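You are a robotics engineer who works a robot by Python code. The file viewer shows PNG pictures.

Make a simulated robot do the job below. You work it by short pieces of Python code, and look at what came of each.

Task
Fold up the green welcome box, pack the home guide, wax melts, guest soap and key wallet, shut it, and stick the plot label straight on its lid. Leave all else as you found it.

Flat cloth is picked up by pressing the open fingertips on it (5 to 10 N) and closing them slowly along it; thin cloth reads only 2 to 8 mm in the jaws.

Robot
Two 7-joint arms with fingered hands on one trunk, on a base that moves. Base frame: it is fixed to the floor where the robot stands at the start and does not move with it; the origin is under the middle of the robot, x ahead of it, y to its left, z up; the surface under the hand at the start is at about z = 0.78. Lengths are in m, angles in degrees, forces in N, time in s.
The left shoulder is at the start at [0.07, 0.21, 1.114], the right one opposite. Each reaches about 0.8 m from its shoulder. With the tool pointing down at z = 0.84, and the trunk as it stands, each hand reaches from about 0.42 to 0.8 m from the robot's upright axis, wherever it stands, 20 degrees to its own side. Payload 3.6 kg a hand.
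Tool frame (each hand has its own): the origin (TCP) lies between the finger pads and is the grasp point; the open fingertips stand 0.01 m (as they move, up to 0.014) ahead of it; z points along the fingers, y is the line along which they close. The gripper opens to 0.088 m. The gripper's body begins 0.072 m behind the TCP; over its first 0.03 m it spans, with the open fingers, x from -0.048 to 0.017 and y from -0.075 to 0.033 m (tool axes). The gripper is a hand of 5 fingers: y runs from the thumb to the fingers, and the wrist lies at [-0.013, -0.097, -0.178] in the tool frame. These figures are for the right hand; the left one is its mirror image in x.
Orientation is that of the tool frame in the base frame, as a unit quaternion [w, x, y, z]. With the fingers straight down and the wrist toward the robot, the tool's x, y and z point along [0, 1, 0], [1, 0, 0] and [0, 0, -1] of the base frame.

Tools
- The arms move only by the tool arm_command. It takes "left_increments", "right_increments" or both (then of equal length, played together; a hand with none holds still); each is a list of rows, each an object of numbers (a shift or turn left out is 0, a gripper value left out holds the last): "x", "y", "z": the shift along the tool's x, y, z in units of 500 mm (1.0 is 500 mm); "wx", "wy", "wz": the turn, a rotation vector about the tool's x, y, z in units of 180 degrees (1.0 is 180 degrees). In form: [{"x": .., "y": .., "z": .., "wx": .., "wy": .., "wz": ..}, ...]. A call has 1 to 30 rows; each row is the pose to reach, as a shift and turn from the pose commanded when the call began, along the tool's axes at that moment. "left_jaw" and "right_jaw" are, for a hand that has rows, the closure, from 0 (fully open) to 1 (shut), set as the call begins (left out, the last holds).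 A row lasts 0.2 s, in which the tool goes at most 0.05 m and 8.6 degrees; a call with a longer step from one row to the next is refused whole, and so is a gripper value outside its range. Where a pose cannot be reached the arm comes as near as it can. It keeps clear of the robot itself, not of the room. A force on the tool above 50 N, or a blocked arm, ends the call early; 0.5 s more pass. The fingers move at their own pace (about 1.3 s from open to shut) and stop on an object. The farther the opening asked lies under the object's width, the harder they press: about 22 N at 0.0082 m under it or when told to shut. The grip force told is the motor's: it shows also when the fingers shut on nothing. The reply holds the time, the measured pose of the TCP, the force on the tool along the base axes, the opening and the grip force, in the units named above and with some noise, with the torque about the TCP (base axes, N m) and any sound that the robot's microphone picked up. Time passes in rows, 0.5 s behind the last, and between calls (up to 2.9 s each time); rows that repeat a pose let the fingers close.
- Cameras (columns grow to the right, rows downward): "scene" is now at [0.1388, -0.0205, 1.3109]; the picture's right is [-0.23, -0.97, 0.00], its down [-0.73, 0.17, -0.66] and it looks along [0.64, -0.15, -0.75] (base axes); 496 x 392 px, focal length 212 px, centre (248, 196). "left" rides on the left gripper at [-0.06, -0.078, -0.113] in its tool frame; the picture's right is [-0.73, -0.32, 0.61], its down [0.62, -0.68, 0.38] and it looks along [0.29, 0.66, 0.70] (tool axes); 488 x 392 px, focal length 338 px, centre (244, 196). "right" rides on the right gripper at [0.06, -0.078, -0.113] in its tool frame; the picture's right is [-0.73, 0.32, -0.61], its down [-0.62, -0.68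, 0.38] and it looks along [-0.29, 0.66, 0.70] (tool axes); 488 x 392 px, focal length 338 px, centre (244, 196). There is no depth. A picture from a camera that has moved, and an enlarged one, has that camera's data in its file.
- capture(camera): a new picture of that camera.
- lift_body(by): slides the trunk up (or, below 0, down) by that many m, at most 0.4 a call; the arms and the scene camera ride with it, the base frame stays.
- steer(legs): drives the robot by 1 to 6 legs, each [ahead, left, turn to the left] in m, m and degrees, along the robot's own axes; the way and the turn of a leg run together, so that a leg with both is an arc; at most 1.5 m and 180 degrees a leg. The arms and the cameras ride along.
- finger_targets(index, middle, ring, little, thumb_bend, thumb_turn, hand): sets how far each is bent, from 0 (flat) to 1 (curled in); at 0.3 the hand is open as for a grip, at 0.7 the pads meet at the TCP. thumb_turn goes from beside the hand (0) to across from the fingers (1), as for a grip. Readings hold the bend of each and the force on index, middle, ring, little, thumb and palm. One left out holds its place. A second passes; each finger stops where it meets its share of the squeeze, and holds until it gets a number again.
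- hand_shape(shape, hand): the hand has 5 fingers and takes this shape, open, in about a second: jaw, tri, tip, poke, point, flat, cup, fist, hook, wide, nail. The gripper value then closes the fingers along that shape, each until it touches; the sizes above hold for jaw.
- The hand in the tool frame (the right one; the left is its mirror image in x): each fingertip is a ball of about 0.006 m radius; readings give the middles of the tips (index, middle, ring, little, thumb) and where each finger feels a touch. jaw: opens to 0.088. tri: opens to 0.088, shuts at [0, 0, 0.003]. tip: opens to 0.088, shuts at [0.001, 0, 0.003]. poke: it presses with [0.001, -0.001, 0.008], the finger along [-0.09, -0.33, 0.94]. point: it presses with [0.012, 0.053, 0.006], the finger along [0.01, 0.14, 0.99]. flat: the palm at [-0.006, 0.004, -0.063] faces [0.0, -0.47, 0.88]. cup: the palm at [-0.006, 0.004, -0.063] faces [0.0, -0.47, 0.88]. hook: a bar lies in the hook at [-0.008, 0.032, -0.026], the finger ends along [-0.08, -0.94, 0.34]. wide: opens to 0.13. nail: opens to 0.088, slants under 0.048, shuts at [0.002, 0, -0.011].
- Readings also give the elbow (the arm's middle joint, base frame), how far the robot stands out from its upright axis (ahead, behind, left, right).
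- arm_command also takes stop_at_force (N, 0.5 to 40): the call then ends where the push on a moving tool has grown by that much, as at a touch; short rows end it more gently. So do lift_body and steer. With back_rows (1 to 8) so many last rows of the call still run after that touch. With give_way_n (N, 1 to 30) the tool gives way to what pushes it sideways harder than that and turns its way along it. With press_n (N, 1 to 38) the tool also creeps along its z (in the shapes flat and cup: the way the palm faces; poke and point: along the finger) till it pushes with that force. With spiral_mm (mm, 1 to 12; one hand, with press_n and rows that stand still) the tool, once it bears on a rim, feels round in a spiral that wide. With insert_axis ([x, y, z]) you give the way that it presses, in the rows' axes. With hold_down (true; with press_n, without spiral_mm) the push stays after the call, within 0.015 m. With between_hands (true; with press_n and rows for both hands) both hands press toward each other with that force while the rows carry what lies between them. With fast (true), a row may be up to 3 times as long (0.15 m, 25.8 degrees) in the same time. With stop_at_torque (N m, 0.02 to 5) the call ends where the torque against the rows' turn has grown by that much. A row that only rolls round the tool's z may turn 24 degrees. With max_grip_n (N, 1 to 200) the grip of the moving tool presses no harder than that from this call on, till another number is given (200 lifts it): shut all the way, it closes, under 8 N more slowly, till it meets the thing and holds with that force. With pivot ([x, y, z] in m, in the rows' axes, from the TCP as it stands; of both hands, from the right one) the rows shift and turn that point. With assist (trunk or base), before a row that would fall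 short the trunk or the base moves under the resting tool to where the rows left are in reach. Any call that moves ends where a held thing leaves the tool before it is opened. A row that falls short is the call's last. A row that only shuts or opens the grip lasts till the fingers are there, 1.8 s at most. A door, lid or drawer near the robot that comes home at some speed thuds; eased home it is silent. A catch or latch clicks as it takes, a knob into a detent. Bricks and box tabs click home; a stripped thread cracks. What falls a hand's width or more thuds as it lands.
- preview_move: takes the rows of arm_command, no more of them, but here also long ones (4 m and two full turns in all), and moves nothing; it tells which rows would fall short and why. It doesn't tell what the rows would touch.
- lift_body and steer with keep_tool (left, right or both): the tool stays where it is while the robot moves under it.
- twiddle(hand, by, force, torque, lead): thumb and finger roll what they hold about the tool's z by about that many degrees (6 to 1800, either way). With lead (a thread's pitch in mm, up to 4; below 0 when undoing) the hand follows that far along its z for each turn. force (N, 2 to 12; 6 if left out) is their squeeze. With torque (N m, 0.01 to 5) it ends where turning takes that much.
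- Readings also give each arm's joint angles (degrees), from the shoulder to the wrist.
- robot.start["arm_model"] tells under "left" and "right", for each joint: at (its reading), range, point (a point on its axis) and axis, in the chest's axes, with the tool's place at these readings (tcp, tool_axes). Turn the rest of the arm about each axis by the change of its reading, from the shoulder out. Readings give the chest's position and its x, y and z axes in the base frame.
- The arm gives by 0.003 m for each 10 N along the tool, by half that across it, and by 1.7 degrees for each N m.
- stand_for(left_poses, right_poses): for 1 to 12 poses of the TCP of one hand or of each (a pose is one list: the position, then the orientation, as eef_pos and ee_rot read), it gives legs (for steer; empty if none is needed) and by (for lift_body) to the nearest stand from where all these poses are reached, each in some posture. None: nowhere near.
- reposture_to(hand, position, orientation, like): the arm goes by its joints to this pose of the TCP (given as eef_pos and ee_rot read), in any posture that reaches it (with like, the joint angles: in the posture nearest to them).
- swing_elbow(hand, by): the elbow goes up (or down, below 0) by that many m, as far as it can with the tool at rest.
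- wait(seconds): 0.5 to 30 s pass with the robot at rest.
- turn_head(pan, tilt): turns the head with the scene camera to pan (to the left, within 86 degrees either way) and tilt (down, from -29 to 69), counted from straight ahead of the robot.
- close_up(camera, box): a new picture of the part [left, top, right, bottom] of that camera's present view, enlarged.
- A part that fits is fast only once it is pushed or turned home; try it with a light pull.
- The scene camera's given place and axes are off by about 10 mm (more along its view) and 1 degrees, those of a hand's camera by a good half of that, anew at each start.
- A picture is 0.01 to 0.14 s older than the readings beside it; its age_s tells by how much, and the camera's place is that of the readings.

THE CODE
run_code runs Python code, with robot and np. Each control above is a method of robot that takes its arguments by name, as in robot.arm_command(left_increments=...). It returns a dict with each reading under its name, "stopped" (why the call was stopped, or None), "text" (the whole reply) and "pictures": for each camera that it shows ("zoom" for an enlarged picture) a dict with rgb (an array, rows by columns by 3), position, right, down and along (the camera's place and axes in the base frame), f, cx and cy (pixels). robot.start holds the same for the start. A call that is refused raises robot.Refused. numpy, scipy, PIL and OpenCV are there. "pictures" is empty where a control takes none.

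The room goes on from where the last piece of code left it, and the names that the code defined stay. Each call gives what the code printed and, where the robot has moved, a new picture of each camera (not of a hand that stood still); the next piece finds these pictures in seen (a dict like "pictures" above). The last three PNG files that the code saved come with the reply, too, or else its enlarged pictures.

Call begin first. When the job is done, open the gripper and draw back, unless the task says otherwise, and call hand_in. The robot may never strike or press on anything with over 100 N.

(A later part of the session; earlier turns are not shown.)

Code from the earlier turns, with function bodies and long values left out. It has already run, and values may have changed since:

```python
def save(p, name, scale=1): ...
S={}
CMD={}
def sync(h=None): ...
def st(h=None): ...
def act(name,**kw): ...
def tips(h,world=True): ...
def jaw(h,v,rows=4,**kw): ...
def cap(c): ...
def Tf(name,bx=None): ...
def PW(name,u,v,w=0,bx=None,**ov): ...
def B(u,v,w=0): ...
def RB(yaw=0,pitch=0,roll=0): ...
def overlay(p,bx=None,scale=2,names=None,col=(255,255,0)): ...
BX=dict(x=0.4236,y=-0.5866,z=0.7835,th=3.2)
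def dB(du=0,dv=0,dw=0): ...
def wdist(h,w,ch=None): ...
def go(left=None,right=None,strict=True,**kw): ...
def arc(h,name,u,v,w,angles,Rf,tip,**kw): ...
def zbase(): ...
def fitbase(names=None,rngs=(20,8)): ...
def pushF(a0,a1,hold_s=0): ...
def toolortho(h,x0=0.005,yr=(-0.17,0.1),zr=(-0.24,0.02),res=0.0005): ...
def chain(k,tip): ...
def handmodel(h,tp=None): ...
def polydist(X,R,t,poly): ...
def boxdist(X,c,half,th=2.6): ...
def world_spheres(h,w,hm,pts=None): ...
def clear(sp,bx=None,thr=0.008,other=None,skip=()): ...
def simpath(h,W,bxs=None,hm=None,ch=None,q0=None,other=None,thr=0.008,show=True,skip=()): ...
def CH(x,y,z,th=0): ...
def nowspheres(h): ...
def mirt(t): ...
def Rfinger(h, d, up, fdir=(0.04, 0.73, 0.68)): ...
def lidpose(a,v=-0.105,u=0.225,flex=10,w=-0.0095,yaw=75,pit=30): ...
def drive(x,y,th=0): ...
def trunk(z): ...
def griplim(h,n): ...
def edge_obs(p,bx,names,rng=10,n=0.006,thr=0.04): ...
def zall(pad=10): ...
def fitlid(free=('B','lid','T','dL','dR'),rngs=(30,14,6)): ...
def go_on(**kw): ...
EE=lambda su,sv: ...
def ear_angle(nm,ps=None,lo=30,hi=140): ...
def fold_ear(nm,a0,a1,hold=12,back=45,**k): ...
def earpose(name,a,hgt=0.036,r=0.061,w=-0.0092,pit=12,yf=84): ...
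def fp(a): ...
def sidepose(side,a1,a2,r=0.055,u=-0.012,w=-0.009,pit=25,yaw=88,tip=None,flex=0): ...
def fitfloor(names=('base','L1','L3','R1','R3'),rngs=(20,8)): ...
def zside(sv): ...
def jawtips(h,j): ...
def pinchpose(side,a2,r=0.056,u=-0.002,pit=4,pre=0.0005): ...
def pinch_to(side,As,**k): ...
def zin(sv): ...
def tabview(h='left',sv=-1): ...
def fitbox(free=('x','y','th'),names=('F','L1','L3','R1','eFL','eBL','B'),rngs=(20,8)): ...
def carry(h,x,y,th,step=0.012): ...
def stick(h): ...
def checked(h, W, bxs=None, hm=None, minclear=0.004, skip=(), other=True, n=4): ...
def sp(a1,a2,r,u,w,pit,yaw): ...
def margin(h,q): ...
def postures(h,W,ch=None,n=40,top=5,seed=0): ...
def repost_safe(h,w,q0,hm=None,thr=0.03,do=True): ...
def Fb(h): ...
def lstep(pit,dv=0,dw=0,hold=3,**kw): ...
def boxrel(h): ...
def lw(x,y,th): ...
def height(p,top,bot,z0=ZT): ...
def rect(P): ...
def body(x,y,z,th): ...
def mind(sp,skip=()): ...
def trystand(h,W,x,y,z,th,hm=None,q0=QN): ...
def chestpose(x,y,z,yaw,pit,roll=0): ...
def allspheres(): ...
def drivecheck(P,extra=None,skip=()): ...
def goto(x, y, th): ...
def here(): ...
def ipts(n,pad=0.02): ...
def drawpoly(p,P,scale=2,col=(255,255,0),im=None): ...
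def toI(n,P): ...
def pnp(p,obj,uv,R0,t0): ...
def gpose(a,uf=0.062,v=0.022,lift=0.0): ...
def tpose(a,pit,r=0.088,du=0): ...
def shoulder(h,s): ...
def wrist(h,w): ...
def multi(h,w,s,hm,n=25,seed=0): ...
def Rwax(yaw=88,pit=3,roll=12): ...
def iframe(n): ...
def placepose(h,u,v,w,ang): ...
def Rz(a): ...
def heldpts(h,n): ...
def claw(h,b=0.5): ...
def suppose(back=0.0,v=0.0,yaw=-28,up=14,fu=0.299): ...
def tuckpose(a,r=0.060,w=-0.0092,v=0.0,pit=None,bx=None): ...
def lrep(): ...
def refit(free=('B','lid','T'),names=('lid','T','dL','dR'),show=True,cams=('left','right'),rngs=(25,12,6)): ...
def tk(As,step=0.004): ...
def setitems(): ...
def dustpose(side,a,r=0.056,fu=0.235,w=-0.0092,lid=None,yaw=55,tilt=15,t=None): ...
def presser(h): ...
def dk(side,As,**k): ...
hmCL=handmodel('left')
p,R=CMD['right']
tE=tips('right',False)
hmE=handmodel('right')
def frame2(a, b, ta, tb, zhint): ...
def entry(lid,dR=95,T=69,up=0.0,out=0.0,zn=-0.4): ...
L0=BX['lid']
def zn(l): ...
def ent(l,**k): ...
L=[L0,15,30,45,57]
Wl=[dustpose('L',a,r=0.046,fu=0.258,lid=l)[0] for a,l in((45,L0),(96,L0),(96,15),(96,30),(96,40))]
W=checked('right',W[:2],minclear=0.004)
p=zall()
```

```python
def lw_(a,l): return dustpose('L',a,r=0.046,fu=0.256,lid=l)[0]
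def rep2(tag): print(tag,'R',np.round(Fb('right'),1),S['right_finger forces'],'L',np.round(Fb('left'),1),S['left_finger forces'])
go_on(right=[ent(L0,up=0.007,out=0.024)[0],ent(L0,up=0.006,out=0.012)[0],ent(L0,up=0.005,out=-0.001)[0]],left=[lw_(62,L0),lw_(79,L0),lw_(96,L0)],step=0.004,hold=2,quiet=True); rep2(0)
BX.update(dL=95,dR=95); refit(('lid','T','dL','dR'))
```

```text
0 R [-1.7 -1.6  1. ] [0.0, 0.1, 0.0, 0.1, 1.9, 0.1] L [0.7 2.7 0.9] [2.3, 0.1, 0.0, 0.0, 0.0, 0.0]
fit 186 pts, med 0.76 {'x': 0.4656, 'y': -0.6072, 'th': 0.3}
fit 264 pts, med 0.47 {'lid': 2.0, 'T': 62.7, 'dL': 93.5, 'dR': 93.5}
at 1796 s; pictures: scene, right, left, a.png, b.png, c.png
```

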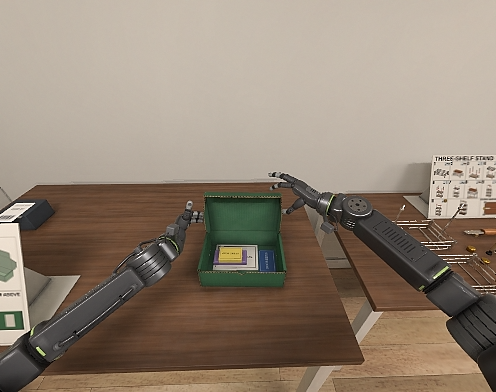

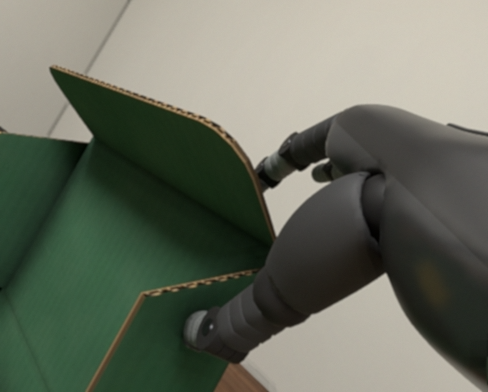

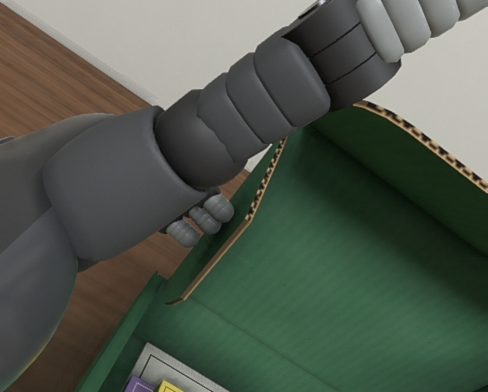

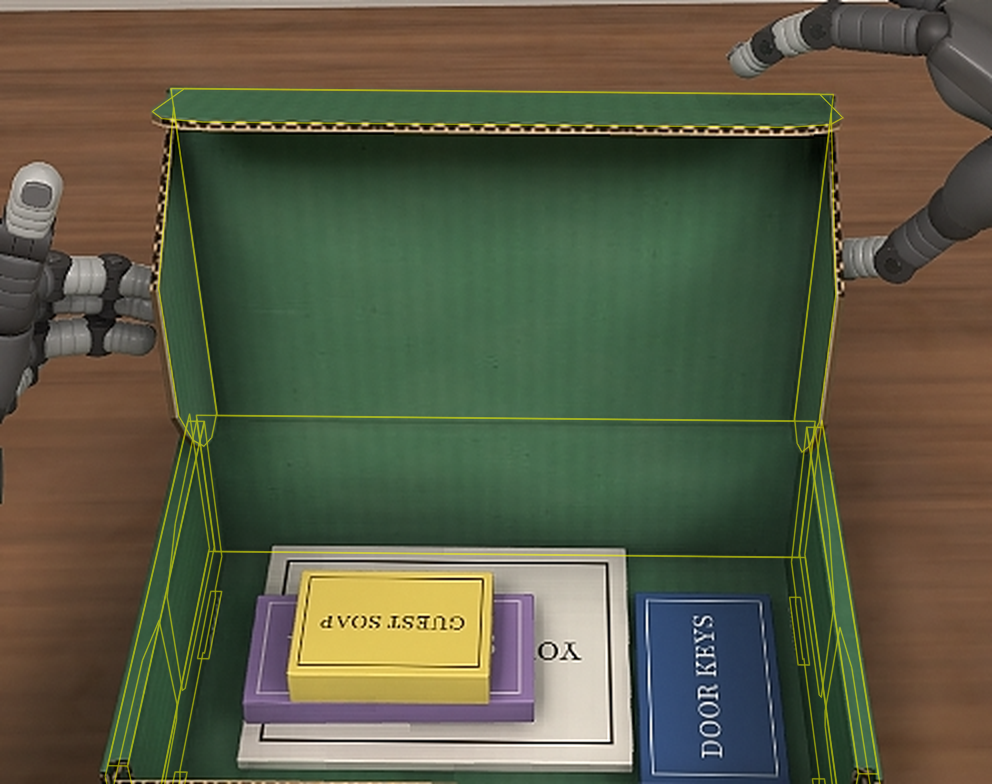

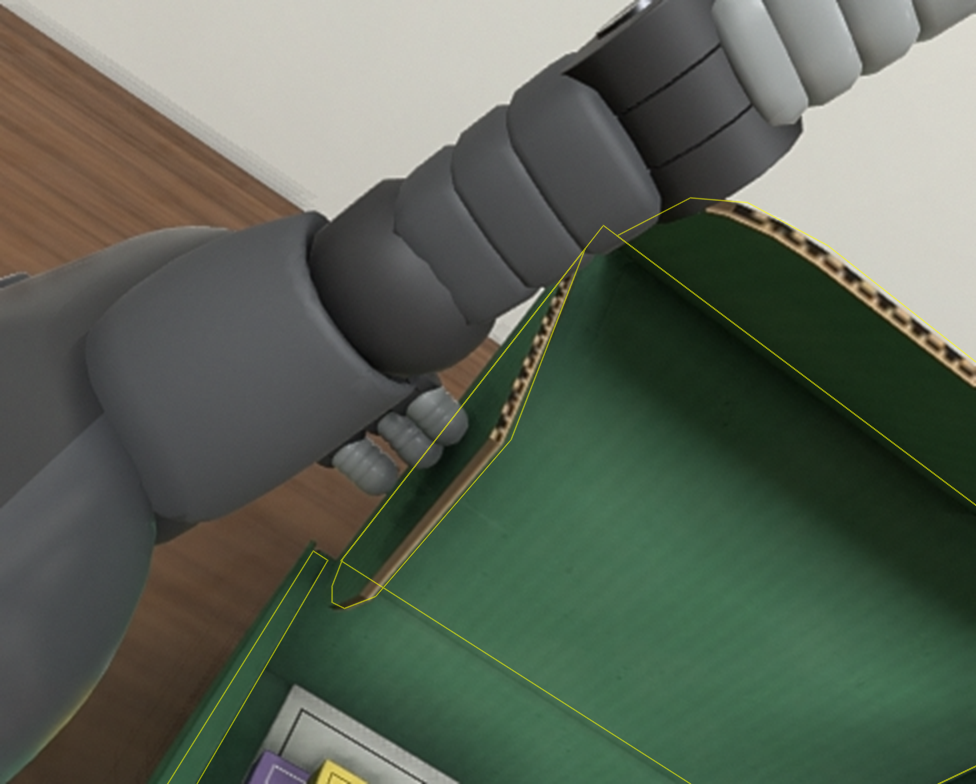

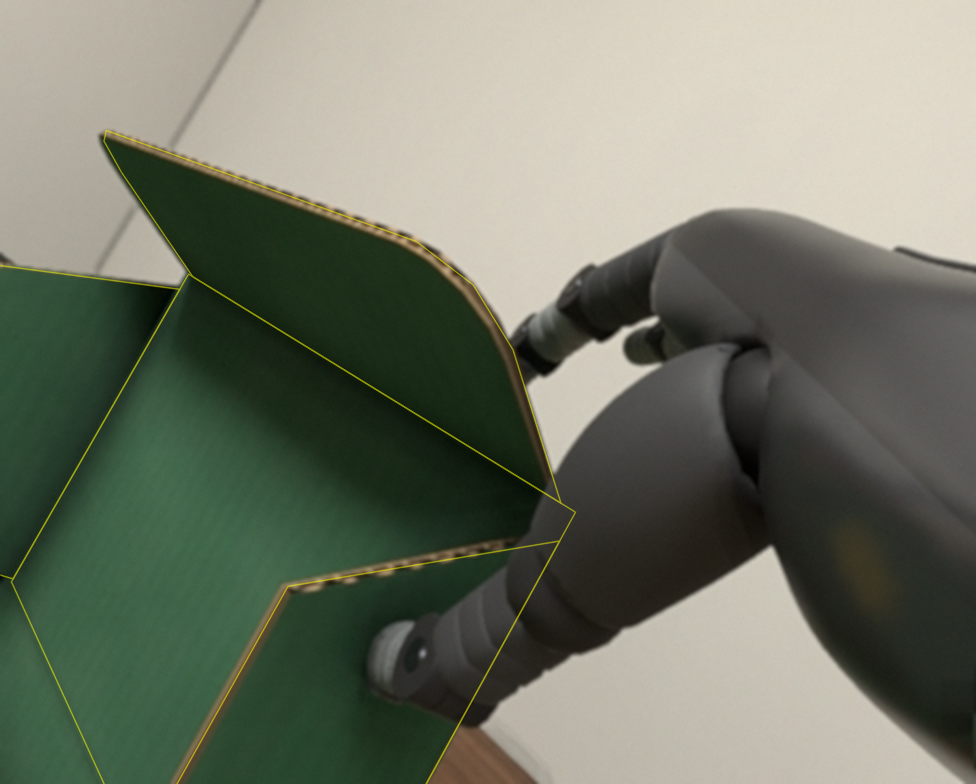

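```python
def swing(Ls,up=-0.004,lag=2):
    for l in Ls:
        go_on(right=ent(l,up=up,out=-0.002)[0],left=lw_(97,max(l-lag,L0)),step=0.004,astep=2,hold=1,quiet=True); rep2(l)
        if max(np.linalg.norm(Fb('right')),np.linalg.norm(Fb('left')),max(S['right_finger forces']),max(S['left_finger forces']))>10: print('high'); return False
    return True
swing([L0,8,14,20,26])
BX.update(lid=23,T=70); refit(('lid','T','dL','dR'))
```

```text
1.9376850370013428 R [-0.7 -1.8  1.3] [0.1, 0.1, 0.0, 0.0, 1.6, 0.0] L [ 0.1  2.2 -1.1] [2.5, 0.0, 0.0, 0.0, 0.0, 0.1]
8 R [ 1.6 -1.2  1.2] [0.6, 0.0, 0.1, 0.0, 1.2, 0.0] L [ 0.1  0.9 -0.1] [2.7, 0.0, 0.1, 0.1, 0.0, 0.0]
14 R [ 0.5 -1.8  1.4] [0.7, 0.1, 0.0, 0.0, 1.5, 0.0] L [ 0.1  2.9 -0.5] [2.2, 0.1, 0.1, 0.0, 0.0, 0.1]
20 R [ 1.1 -1.5  1.6] [1.1, 0.0, 0.1, 0.0, 1.4, 0.0] L [-0.7  2.4  0.4] [2.6, 0.0, 0.1, 0.1, 0.0, 0.0]
26 R [ 1.4 -1.1  2.5] [1.8, 0.0, 0.0, 0.1, 1.1, 0.0] L [-1.2  2.1  1.2] [2.5, 0.0, 0.0, 0.1, 0.0, 0.0]
fit 185 pts, med 0.71 {'x': 0.4654, 'y': -0.6068, 'th': 0.2}
fit 255 pts, med 0.73 {'lid': 23.8, 'T': 63.5, 'dL': 94.9, 'dR': 94.8}
at 1802 s; pictures: scene, right, left, a.png, b.png, c.png
```

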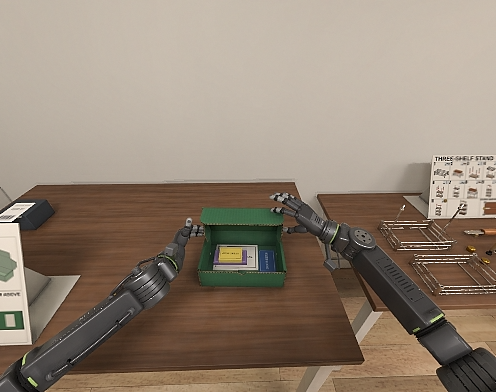

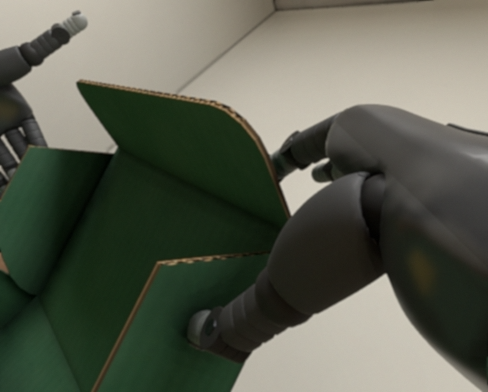

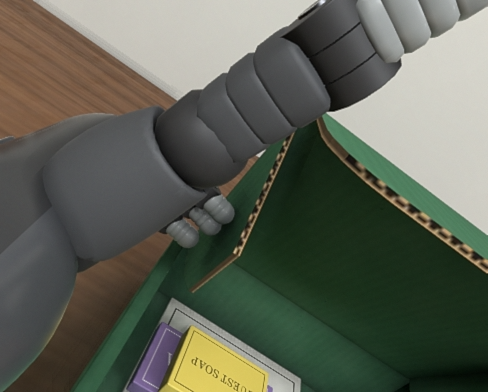

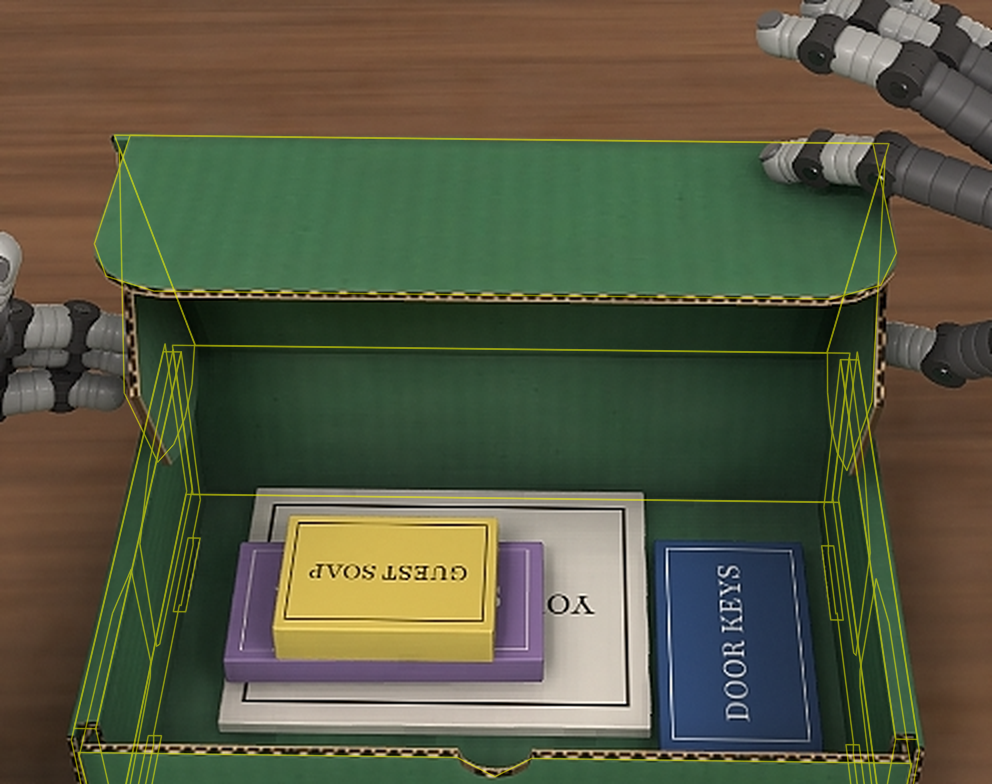

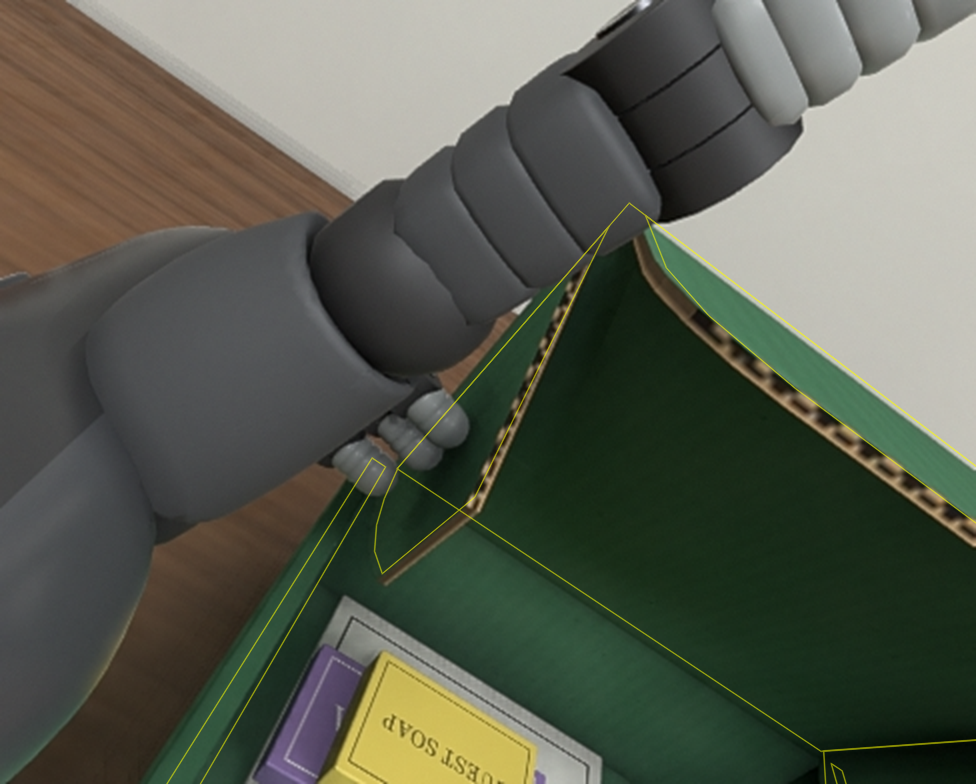

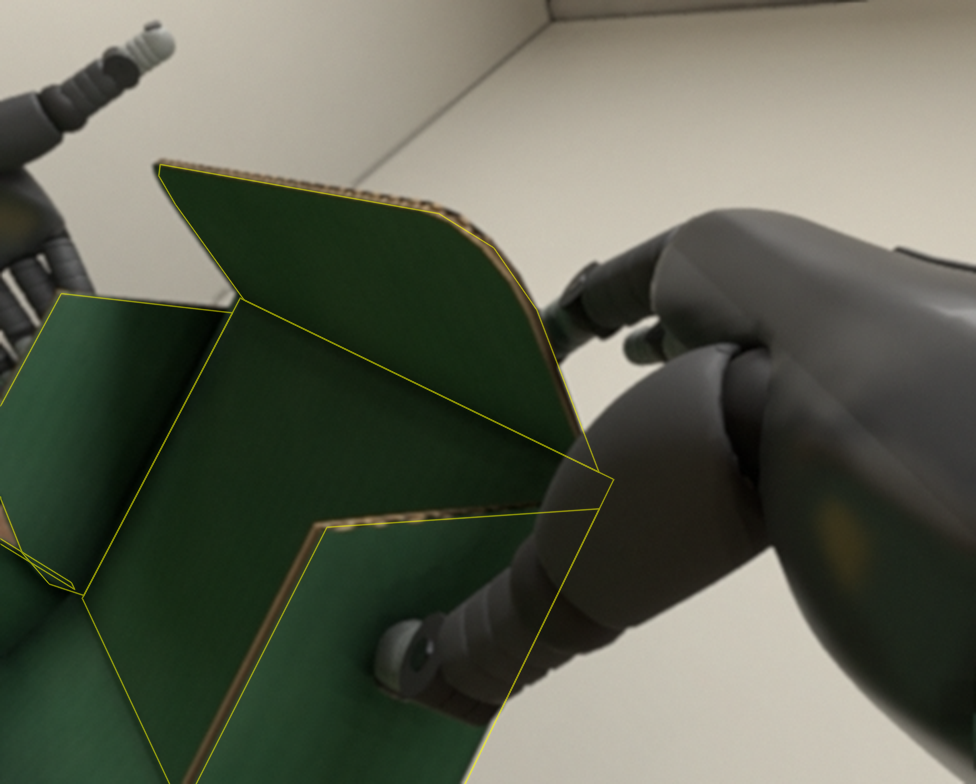

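```python
import inspect
print(BX)
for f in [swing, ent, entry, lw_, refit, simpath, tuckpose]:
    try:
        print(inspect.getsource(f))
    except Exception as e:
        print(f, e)
p=cap('scene'); save(p['rgb'],'s.png',2)
p=cap('left'); save(p['rgb'],'l.png',2)
p=cap('right'); save(p['rgb'],'r.png',2)
st()
```

```text
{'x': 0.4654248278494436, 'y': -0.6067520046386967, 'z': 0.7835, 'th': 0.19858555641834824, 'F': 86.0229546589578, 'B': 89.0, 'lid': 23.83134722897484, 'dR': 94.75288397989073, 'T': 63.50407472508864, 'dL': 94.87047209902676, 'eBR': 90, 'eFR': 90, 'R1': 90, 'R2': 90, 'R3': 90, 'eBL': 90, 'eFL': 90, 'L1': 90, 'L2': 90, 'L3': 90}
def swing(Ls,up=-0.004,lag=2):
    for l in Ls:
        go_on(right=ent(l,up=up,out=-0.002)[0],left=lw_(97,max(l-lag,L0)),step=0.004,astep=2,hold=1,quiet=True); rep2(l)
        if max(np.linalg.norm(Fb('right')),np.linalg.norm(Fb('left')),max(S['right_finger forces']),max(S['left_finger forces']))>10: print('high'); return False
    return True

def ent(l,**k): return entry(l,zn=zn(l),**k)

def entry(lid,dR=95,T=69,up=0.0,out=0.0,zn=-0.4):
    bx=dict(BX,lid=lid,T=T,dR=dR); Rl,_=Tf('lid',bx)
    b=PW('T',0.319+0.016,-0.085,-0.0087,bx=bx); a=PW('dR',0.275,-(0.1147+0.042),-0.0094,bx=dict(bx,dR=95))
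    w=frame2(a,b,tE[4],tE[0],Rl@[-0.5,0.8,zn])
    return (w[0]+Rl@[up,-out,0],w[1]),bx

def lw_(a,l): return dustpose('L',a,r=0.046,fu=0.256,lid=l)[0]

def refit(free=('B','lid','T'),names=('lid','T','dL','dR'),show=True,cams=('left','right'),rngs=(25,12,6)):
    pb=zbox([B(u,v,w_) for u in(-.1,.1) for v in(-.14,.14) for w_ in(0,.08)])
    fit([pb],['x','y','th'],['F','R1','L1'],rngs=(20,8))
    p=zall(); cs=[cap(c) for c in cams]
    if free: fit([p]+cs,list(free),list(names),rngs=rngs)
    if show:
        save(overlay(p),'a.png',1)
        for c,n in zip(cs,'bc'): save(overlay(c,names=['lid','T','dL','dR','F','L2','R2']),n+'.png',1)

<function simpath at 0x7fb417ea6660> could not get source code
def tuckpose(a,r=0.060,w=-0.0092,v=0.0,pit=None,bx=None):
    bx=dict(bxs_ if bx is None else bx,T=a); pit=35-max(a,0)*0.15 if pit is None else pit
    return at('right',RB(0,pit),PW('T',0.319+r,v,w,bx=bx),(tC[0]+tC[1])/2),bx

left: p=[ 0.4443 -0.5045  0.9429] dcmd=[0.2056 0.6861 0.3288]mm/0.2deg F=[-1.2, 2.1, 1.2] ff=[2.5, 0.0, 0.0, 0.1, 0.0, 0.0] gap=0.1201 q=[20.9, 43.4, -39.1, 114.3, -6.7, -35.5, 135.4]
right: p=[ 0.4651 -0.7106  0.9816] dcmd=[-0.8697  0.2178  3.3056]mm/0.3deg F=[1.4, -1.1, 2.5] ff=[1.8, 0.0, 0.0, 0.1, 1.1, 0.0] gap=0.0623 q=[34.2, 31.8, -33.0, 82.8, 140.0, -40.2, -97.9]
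at 1802 s; pictures: s.png, l.png, r.png
```

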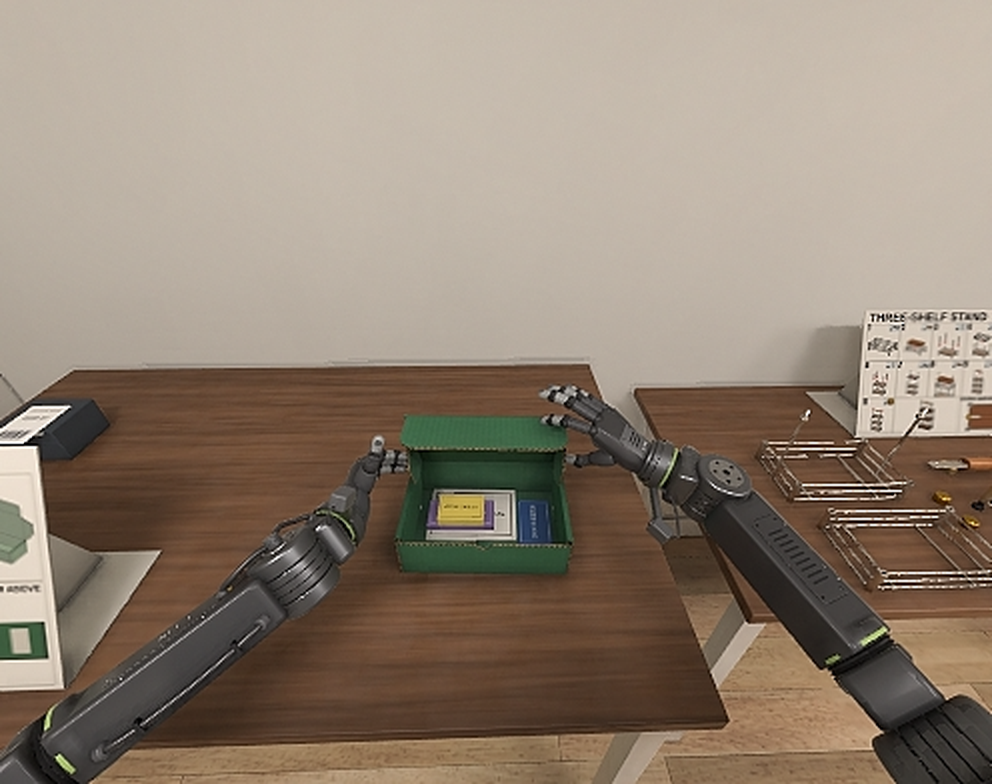

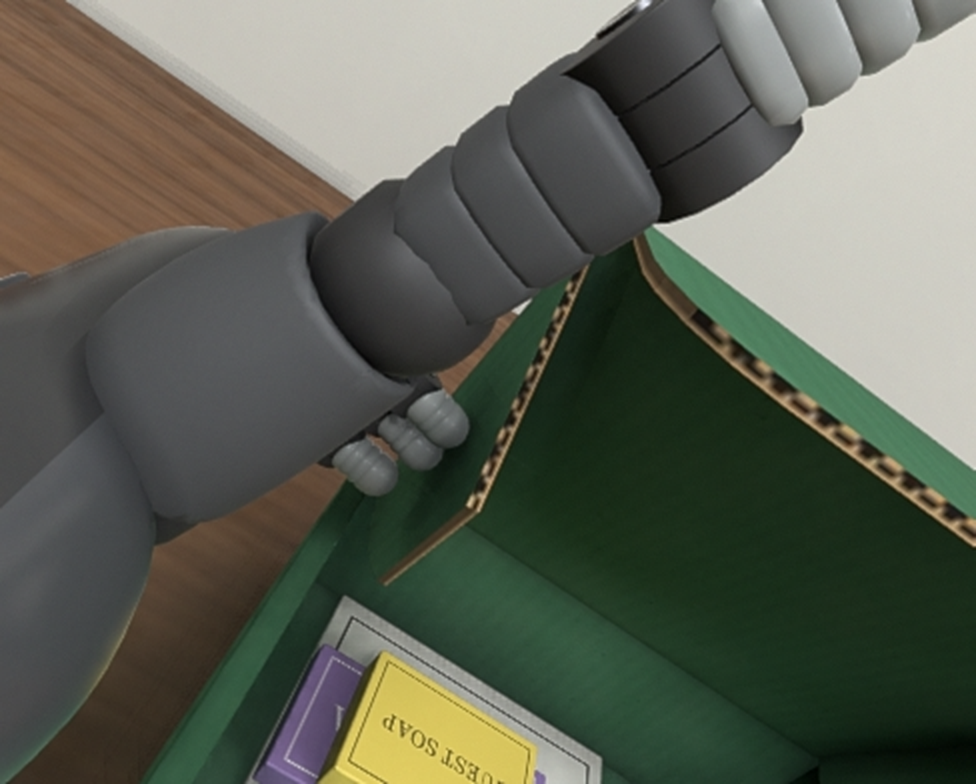

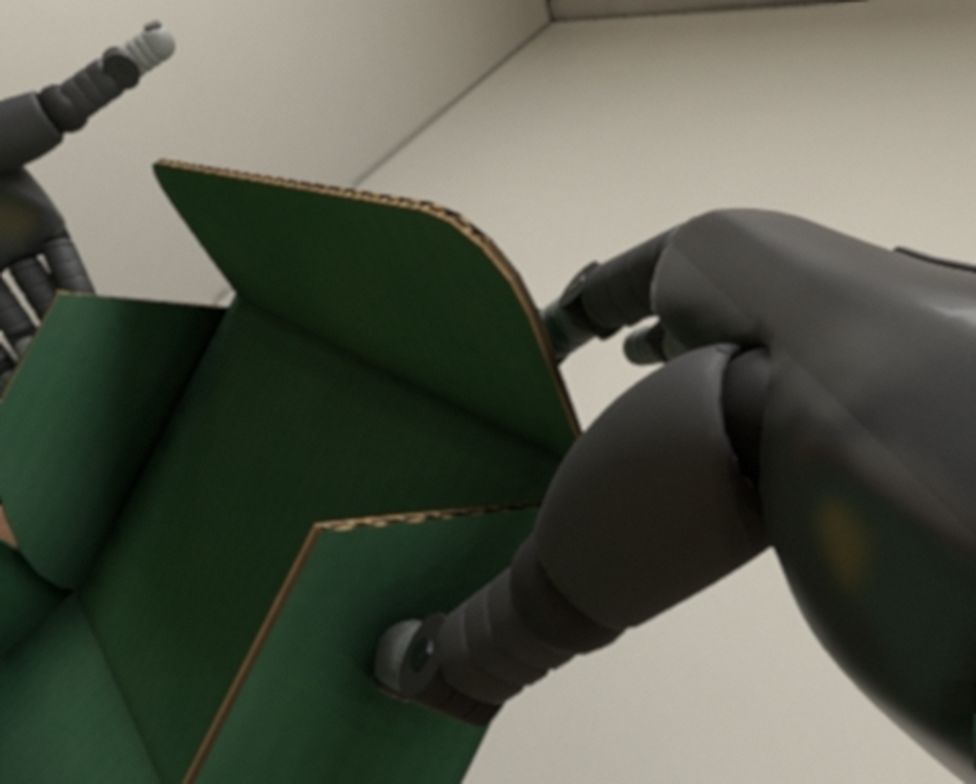

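```python
swing([29,32,35,38,41])
BX['lid']=38
refit(free=('lid','T','dL','dR'))
print({k:round(BX[k],4) for k in ['x','y','th','B','lid','T','dL','dR']})
```

```text
29 R [ 0.7 -1.   2.2] [1.7, 0.1, 0.0, 0.0, 1.6, 0.1] L [-0.9  1.3  0.8] [2.2, 0.0, 0.0, 0.0, 0.1, 0.0]
32 R [ 1.  -1.8  3.1] [1.9, 0.1, 0.0, 0.0, 1.3, 0.1] L [0.7 1.  0.6] [1.9, 0.1, 0.0, 0.0, 0.0, 0.0]
35 R [-0.3 -0.6  3.5] [2.2, 0.0, 0.0, 0.0, 1.1, 0.0] L [-1.4  1.9 -0.2] [2.3, 0.0, 0.1, 0.1, 0.1, 0.0]
38 R [-0.5 -2.1  2. ] [2.0, 0.0, 0.0, 0.1, 1.7, 0.0] L [-1.   1.7 -0.4] [2.1, 0.0, 0.0, 0.0, 0.0, 0.1]
41 R [-0.8 -1.8  3.2] [2.3, 0.0, 0.0, 0.0, 1.3, 0.1] L [-0.9  2.1  0.4] [2.5, 0.1, 0.0, 0.0, 0.0, 0.0]
fit 165 pts, med 0.37 {'x': 0.4656, 'y': -0.6071, 'th': 0.2}
fit 241 pts, med 0.26 {'lid': 38.7, 'T': 64.0, 'dL': 93.6, 'dR': 99.6}
{'x': 0.4656, 'y': -0.6071, 'th': 0.1691, 'B': 89.0, 'lid': 38.7056, 'T': 63.9555, 'dL': 93.6323, 'dR': 99.5921}
at 1807 s; pictures: scene, right, left, a.png, b.png, c.png
```

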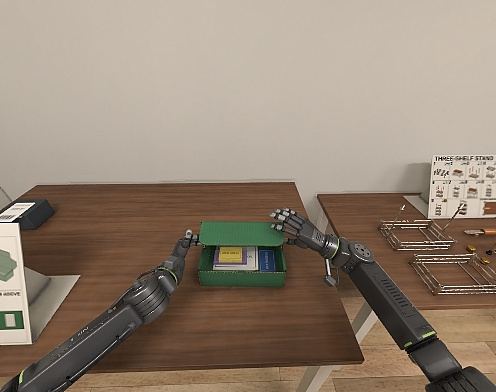

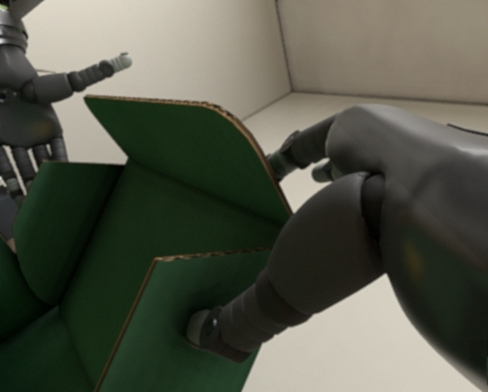

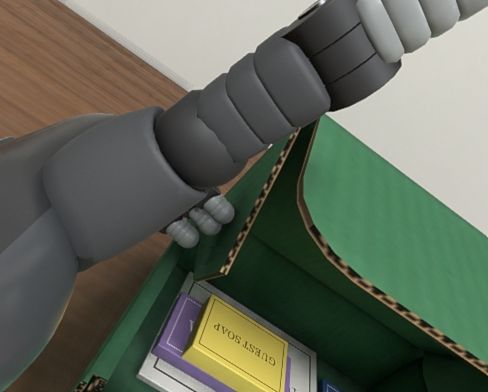

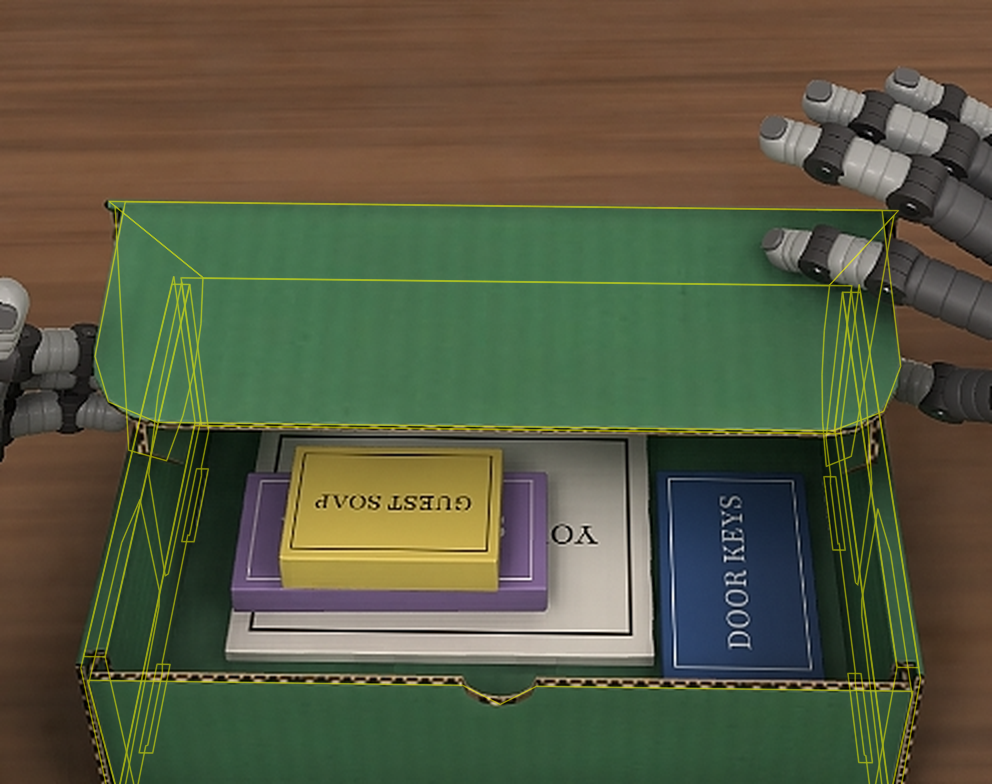

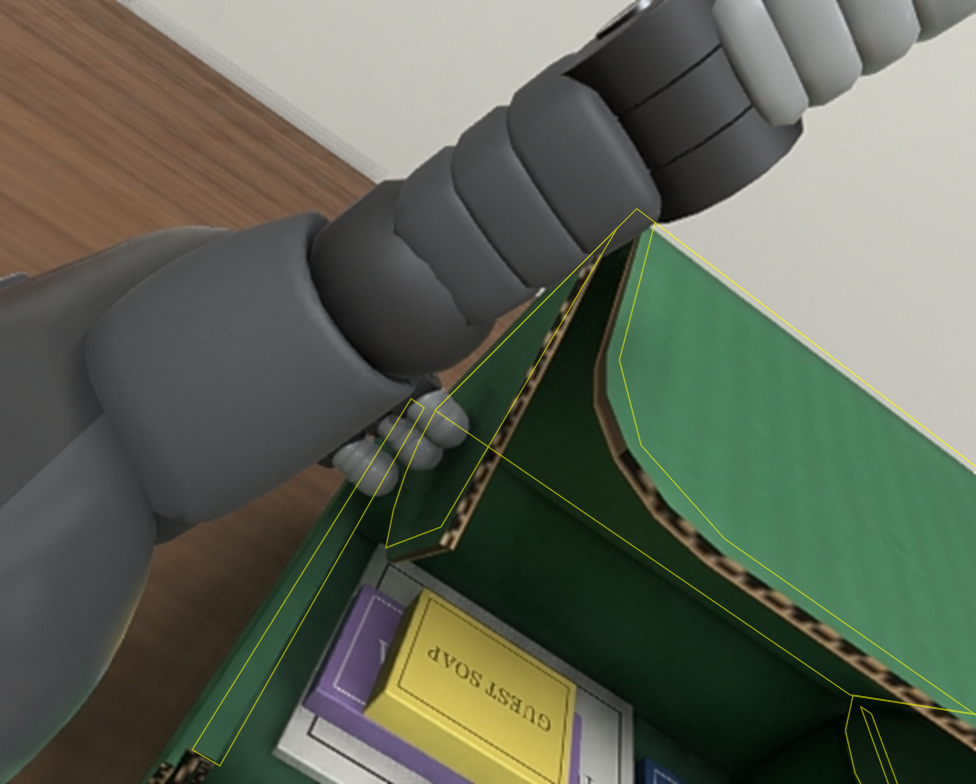

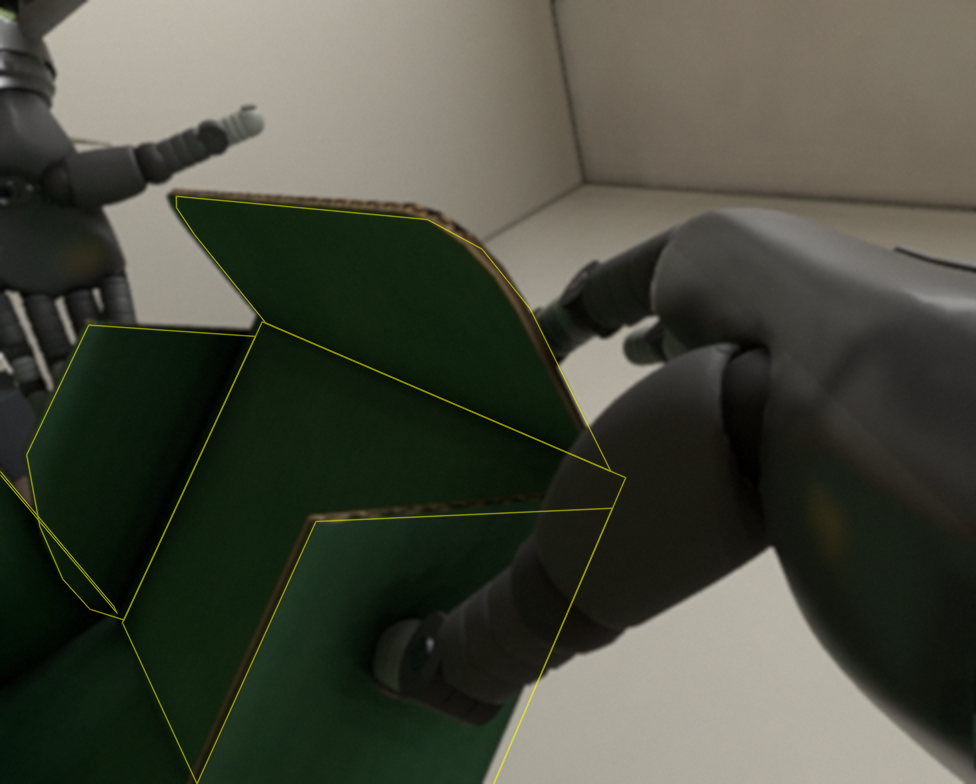

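```python
p0,R0=CMD['left']
go_on(left=(p0+dB(0,0.012,0.002),R0),step=0.004,hold=1,quiet=True)
go_on(left=(p0+dB(-0.01,0.05,0.02),R0),step=0.01,hold=1)
print(Fb('right'),S['right_finger forces'])
import re
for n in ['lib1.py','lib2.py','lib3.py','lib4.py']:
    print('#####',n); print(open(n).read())
```

```text
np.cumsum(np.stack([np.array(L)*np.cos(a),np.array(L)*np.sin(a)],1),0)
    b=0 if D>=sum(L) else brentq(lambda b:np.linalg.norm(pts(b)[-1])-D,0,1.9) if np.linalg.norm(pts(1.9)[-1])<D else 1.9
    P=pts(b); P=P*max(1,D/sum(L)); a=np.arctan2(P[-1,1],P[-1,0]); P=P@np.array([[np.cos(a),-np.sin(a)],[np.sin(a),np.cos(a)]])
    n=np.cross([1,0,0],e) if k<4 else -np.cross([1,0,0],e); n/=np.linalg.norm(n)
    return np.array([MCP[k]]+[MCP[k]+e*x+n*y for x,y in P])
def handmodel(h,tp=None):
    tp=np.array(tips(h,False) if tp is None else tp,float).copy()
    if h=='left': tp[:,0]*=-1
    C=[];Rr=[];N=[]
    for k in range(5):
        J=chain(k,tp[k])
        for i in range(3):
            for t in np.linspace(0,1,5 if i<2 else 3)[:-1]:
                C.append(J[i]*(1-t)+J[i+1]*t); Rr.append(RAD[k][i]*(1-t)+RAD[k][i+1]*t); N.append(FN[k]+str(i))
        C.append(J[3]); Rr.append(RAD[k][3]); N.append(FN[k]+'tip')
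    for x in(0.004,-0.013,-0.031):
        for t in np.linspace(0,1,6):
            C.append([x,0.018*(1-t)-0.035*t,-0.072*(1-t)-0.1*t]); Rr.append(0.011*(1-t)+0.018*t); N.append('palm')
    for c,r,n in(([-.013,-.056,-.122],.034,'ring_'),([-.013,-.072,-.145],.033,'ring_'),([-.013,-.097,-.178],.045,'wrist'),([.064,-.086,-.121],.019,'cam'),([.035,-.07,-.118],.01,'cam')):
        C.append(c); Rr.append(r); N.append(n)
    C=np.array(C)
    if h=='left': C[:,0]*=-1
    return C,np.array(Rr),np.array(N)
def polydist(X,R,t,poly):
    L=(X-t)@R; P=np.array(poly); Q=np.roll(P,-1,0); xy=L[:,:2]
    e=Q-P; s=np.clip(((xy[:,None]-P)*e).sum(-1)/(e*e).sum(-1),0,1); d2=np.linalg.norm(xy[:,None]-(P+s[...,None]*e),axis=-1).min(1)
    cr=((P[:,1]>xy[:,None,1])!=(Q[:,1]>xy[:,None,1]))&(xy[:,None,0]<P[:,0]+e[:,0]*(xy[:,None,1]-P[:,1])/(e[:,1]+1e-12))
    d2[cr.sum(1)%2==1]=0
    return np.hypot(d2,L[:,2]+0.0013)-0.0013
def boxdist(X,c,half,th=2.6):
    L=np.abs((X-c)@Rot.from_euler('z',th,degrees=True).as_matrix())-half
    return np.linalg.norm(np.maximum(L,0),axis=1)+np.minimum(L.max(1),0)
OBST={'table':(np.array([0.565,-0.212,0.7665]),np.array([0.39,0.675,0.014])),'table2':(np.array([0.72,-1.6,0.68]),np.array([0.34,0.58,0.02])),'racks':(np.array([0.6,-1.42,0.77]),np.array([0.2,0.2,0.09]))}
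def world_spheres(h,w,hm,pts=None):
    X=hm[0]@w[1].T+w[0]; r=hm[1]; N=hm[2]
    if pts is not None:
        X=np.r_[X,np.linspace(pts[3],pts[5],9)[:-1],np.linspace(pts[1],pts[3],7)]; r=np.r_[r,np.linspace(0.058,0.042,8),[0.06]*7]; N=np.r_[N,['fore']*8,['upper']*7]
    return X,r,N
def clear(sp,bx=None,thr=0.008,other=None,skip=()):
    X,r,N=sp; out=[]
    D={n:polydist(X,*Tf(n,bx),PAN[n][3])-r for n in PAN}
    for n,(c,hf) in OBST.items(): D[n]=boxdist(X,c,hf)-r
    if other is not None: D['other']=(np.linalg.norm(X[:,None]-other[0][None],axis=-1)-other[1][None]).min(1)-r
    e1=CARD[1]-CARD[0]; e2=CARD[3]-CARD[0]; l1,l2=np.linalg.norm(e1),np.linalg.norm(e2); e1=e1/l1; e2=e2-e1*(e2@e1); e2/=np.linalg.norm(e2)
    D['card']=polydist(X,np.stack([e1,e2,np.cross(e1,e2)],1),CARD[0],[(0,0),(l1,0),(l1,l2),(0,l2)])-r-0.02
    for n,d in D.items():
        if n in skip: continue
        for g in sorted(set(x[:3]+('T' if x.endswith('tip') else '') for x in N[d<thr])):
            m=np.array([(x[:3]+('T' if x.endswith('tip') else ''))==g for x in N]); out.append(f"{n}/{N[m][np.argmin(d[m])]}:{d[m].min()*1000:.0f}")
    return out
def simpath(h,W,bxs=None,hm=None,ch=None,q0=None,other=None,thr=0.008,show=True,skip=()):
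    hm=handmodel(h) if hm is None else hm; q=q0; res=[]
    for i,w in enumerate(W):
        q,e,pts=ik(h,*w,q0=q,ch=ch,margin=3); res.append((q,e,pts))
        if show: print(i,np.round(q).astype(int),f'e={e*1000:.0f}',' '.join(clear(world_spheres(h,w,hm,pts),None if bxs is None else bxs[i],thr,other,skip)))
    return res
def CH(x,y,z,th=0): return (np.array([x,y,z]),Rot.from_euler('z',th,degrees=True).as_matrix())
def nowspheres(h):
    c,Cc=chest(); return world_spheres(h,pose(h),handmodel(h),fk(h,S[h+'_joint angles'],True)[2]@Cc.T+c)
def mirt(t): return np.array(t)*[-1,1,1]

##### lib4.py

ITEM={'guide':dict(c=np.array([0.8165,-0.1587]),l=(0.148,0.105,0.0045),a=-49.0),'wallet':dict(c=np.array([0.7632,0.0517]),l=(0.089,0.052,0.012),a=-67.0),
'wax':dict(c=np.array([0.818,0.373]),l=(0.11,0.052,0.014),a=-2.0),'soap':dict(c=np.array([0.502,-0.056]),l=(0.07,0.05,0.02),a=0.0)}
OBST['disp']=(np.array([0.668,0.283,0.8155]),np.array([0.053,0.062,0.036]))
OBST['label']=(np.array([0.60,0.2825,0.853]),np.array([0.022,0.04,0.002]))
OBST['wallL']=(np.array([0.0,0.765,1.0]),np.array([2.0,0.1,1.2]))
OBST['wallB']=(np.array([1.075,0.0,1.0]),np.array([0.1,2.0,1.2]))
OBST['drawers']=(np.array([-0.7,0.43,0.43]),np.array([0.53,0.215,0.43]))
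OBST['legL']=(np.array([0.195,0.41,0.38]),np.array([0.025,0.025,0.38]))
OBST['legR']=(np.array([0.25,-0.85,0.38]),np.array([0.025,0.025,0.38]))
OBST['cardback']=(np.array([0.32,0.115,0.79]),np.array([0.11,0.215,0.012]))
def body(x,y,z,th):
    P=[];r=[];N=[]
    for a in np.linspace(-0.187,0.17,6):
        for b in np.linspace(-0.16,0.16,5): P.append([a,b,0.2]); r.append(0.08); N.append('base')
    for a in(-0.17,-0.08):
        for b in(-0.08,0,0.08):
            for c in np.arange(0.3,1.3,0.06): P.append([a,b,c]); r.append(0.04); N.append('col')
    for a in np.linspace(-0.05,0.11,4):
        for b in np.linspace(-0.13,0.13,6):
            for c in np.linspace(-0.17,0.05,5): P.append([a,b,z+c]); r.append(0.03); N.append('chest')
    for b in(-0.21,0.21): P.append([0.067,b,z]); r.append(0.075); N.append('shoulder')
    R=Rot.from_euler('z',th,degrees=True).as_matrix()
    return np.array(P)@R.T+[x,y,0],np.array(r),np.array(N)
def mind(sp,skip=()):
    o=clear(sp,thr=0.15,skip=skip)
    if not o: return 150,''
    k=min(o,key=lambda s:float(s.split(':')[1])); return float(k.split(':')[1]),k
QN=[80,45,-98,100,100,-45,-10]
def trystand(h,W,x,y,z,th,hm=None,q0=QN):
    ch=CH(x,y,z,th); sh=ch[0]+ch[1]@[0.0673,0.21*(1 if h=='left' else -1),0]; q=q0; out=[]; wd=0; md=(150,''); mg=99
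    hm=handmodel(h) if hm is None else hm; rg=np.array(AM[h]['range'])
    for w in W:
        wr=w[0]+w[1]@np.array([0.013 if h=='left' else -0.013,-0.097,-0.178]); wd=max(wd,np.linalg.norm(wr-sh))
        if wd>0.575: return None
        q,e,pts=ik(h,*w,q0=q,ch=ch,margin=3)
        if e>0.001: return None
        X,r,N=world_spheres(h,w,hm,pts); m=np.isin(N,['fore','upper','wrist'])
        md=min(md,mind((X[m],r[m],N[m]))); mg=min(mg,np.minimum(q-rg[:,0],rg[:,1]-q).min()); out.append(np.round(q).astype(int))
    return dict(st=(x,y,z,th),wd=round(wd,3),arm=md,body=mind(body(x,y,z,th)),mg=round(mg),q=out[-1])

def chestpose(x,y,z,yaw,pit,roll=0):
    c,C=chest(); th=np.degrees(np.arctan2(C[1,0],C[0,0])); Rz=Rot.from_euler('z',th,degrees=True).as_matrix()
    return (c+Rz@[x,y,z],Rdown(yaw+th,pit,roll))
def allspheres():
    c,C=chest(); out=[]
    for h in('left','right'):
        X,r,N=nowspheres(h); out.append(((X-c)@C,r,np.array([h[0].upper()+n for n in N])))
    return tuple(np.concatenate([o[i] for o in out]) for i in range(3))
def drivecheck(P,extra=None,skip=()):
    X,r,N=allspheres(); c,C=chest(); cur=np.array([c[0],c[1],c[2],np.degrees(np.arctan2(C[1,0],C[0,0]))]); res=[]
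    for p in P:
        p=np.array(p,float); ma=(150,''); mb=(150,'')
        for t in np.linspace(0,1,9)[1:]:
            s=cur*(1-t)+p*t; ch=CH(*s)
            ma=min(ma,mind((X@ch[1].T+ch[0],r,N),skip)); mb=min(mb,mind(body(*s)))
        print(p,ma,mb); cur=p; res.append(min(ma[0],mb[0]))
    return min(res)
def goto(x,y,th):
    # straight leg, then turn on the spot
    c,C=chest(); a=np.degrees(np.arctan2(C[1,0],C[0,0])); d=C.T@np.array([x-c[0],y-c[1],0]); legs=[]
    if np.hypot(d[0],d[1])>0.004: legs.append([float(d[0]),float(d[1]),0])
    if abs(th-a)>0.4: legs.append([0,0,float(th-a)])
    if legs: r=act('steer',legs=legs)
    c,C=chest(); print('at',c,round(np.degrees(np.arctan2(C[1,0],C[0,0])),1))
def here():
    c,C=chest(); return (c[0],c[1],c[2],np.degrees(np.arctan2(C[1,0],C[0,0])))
at 1809 s; pictures: scene, left
```

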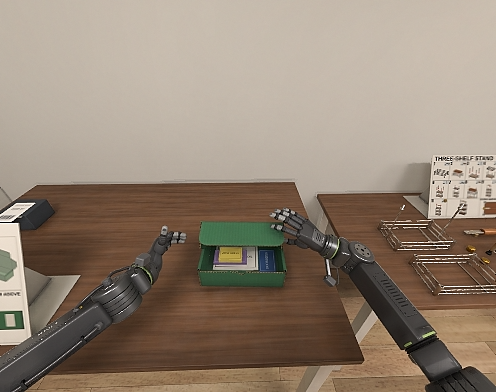

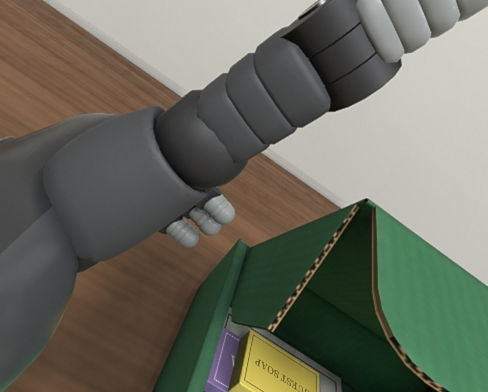

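```python
p0,R0=CMD['left']
w1=(p0+dB(-0.05,0.03,0.09),R0)
checked('left',[w1],hm=hmCL,minclear=0.01)
go_on(left=w1,step=0.02)
griplim('left',200)
act('hand_shape',shape='jaw',hand='left')
jaw('left',0.42,rows=6)
act('wait',seconds=1.0)
print(S['left_bend'],S['left_finger_gap']); print(tips('left',False))
tJ=tips('left',False); hmJ=handmodel('left')
st()
```

```text
left: p=[ 0.369  -0.4257  1.0282] dcmd=[ 0.5836 -0.8035 -1.0637]mm/0.3deg F=[-0.4, 0.0, -0.3] ff=[0.0, 0.0, 0.1, 0.0, 0.1, 0.0] gap=0.1198 q=[7.4, 72.9, -22.9, 135.1, 1.2, -35.2, 150.2]
[0.47, 0.46, 0.47, 0.48, 0.47, 1.0] 0.0515
[[-0.0054  0.0321  0.0041]
 [ 0.0091  0.0323  0.0035]
 [ 0.0227  0.032  -0.0002]
 [ 0.035   0.0299 -0.009 ]
 [-0.0001 -0.0318  0.0026]]
left: p=[ 0.3693 -0.4257  1.0282] dcmd=[ 0.8836 -0.8035 -1.0637]mm/0.3deg F=[-0.1, 0.2, -0.3] ff=[0.0, 0.0, 0.0, 0.1, 0.1, 0.1] gap=0.0515 q=[7.4, 72.9, -22.9, 135.1, 1.1, -35.1, 150.2]
right: p=[ 0.4387 -0.7088  0.955 ] dcmd=[0.3107 1.5652 2.141 ]mm/0.3deg F=[-0.2, -2.0, 2.2] ff=[2.1, 0.0, 0.1, 0.1, 1.3, 0.0] gap=0.0637 q=[28.1, 27.3, -26.4, 79.5, 140.7, -53.2, -115.2]
at 1815 s; pictures: scene, left
```

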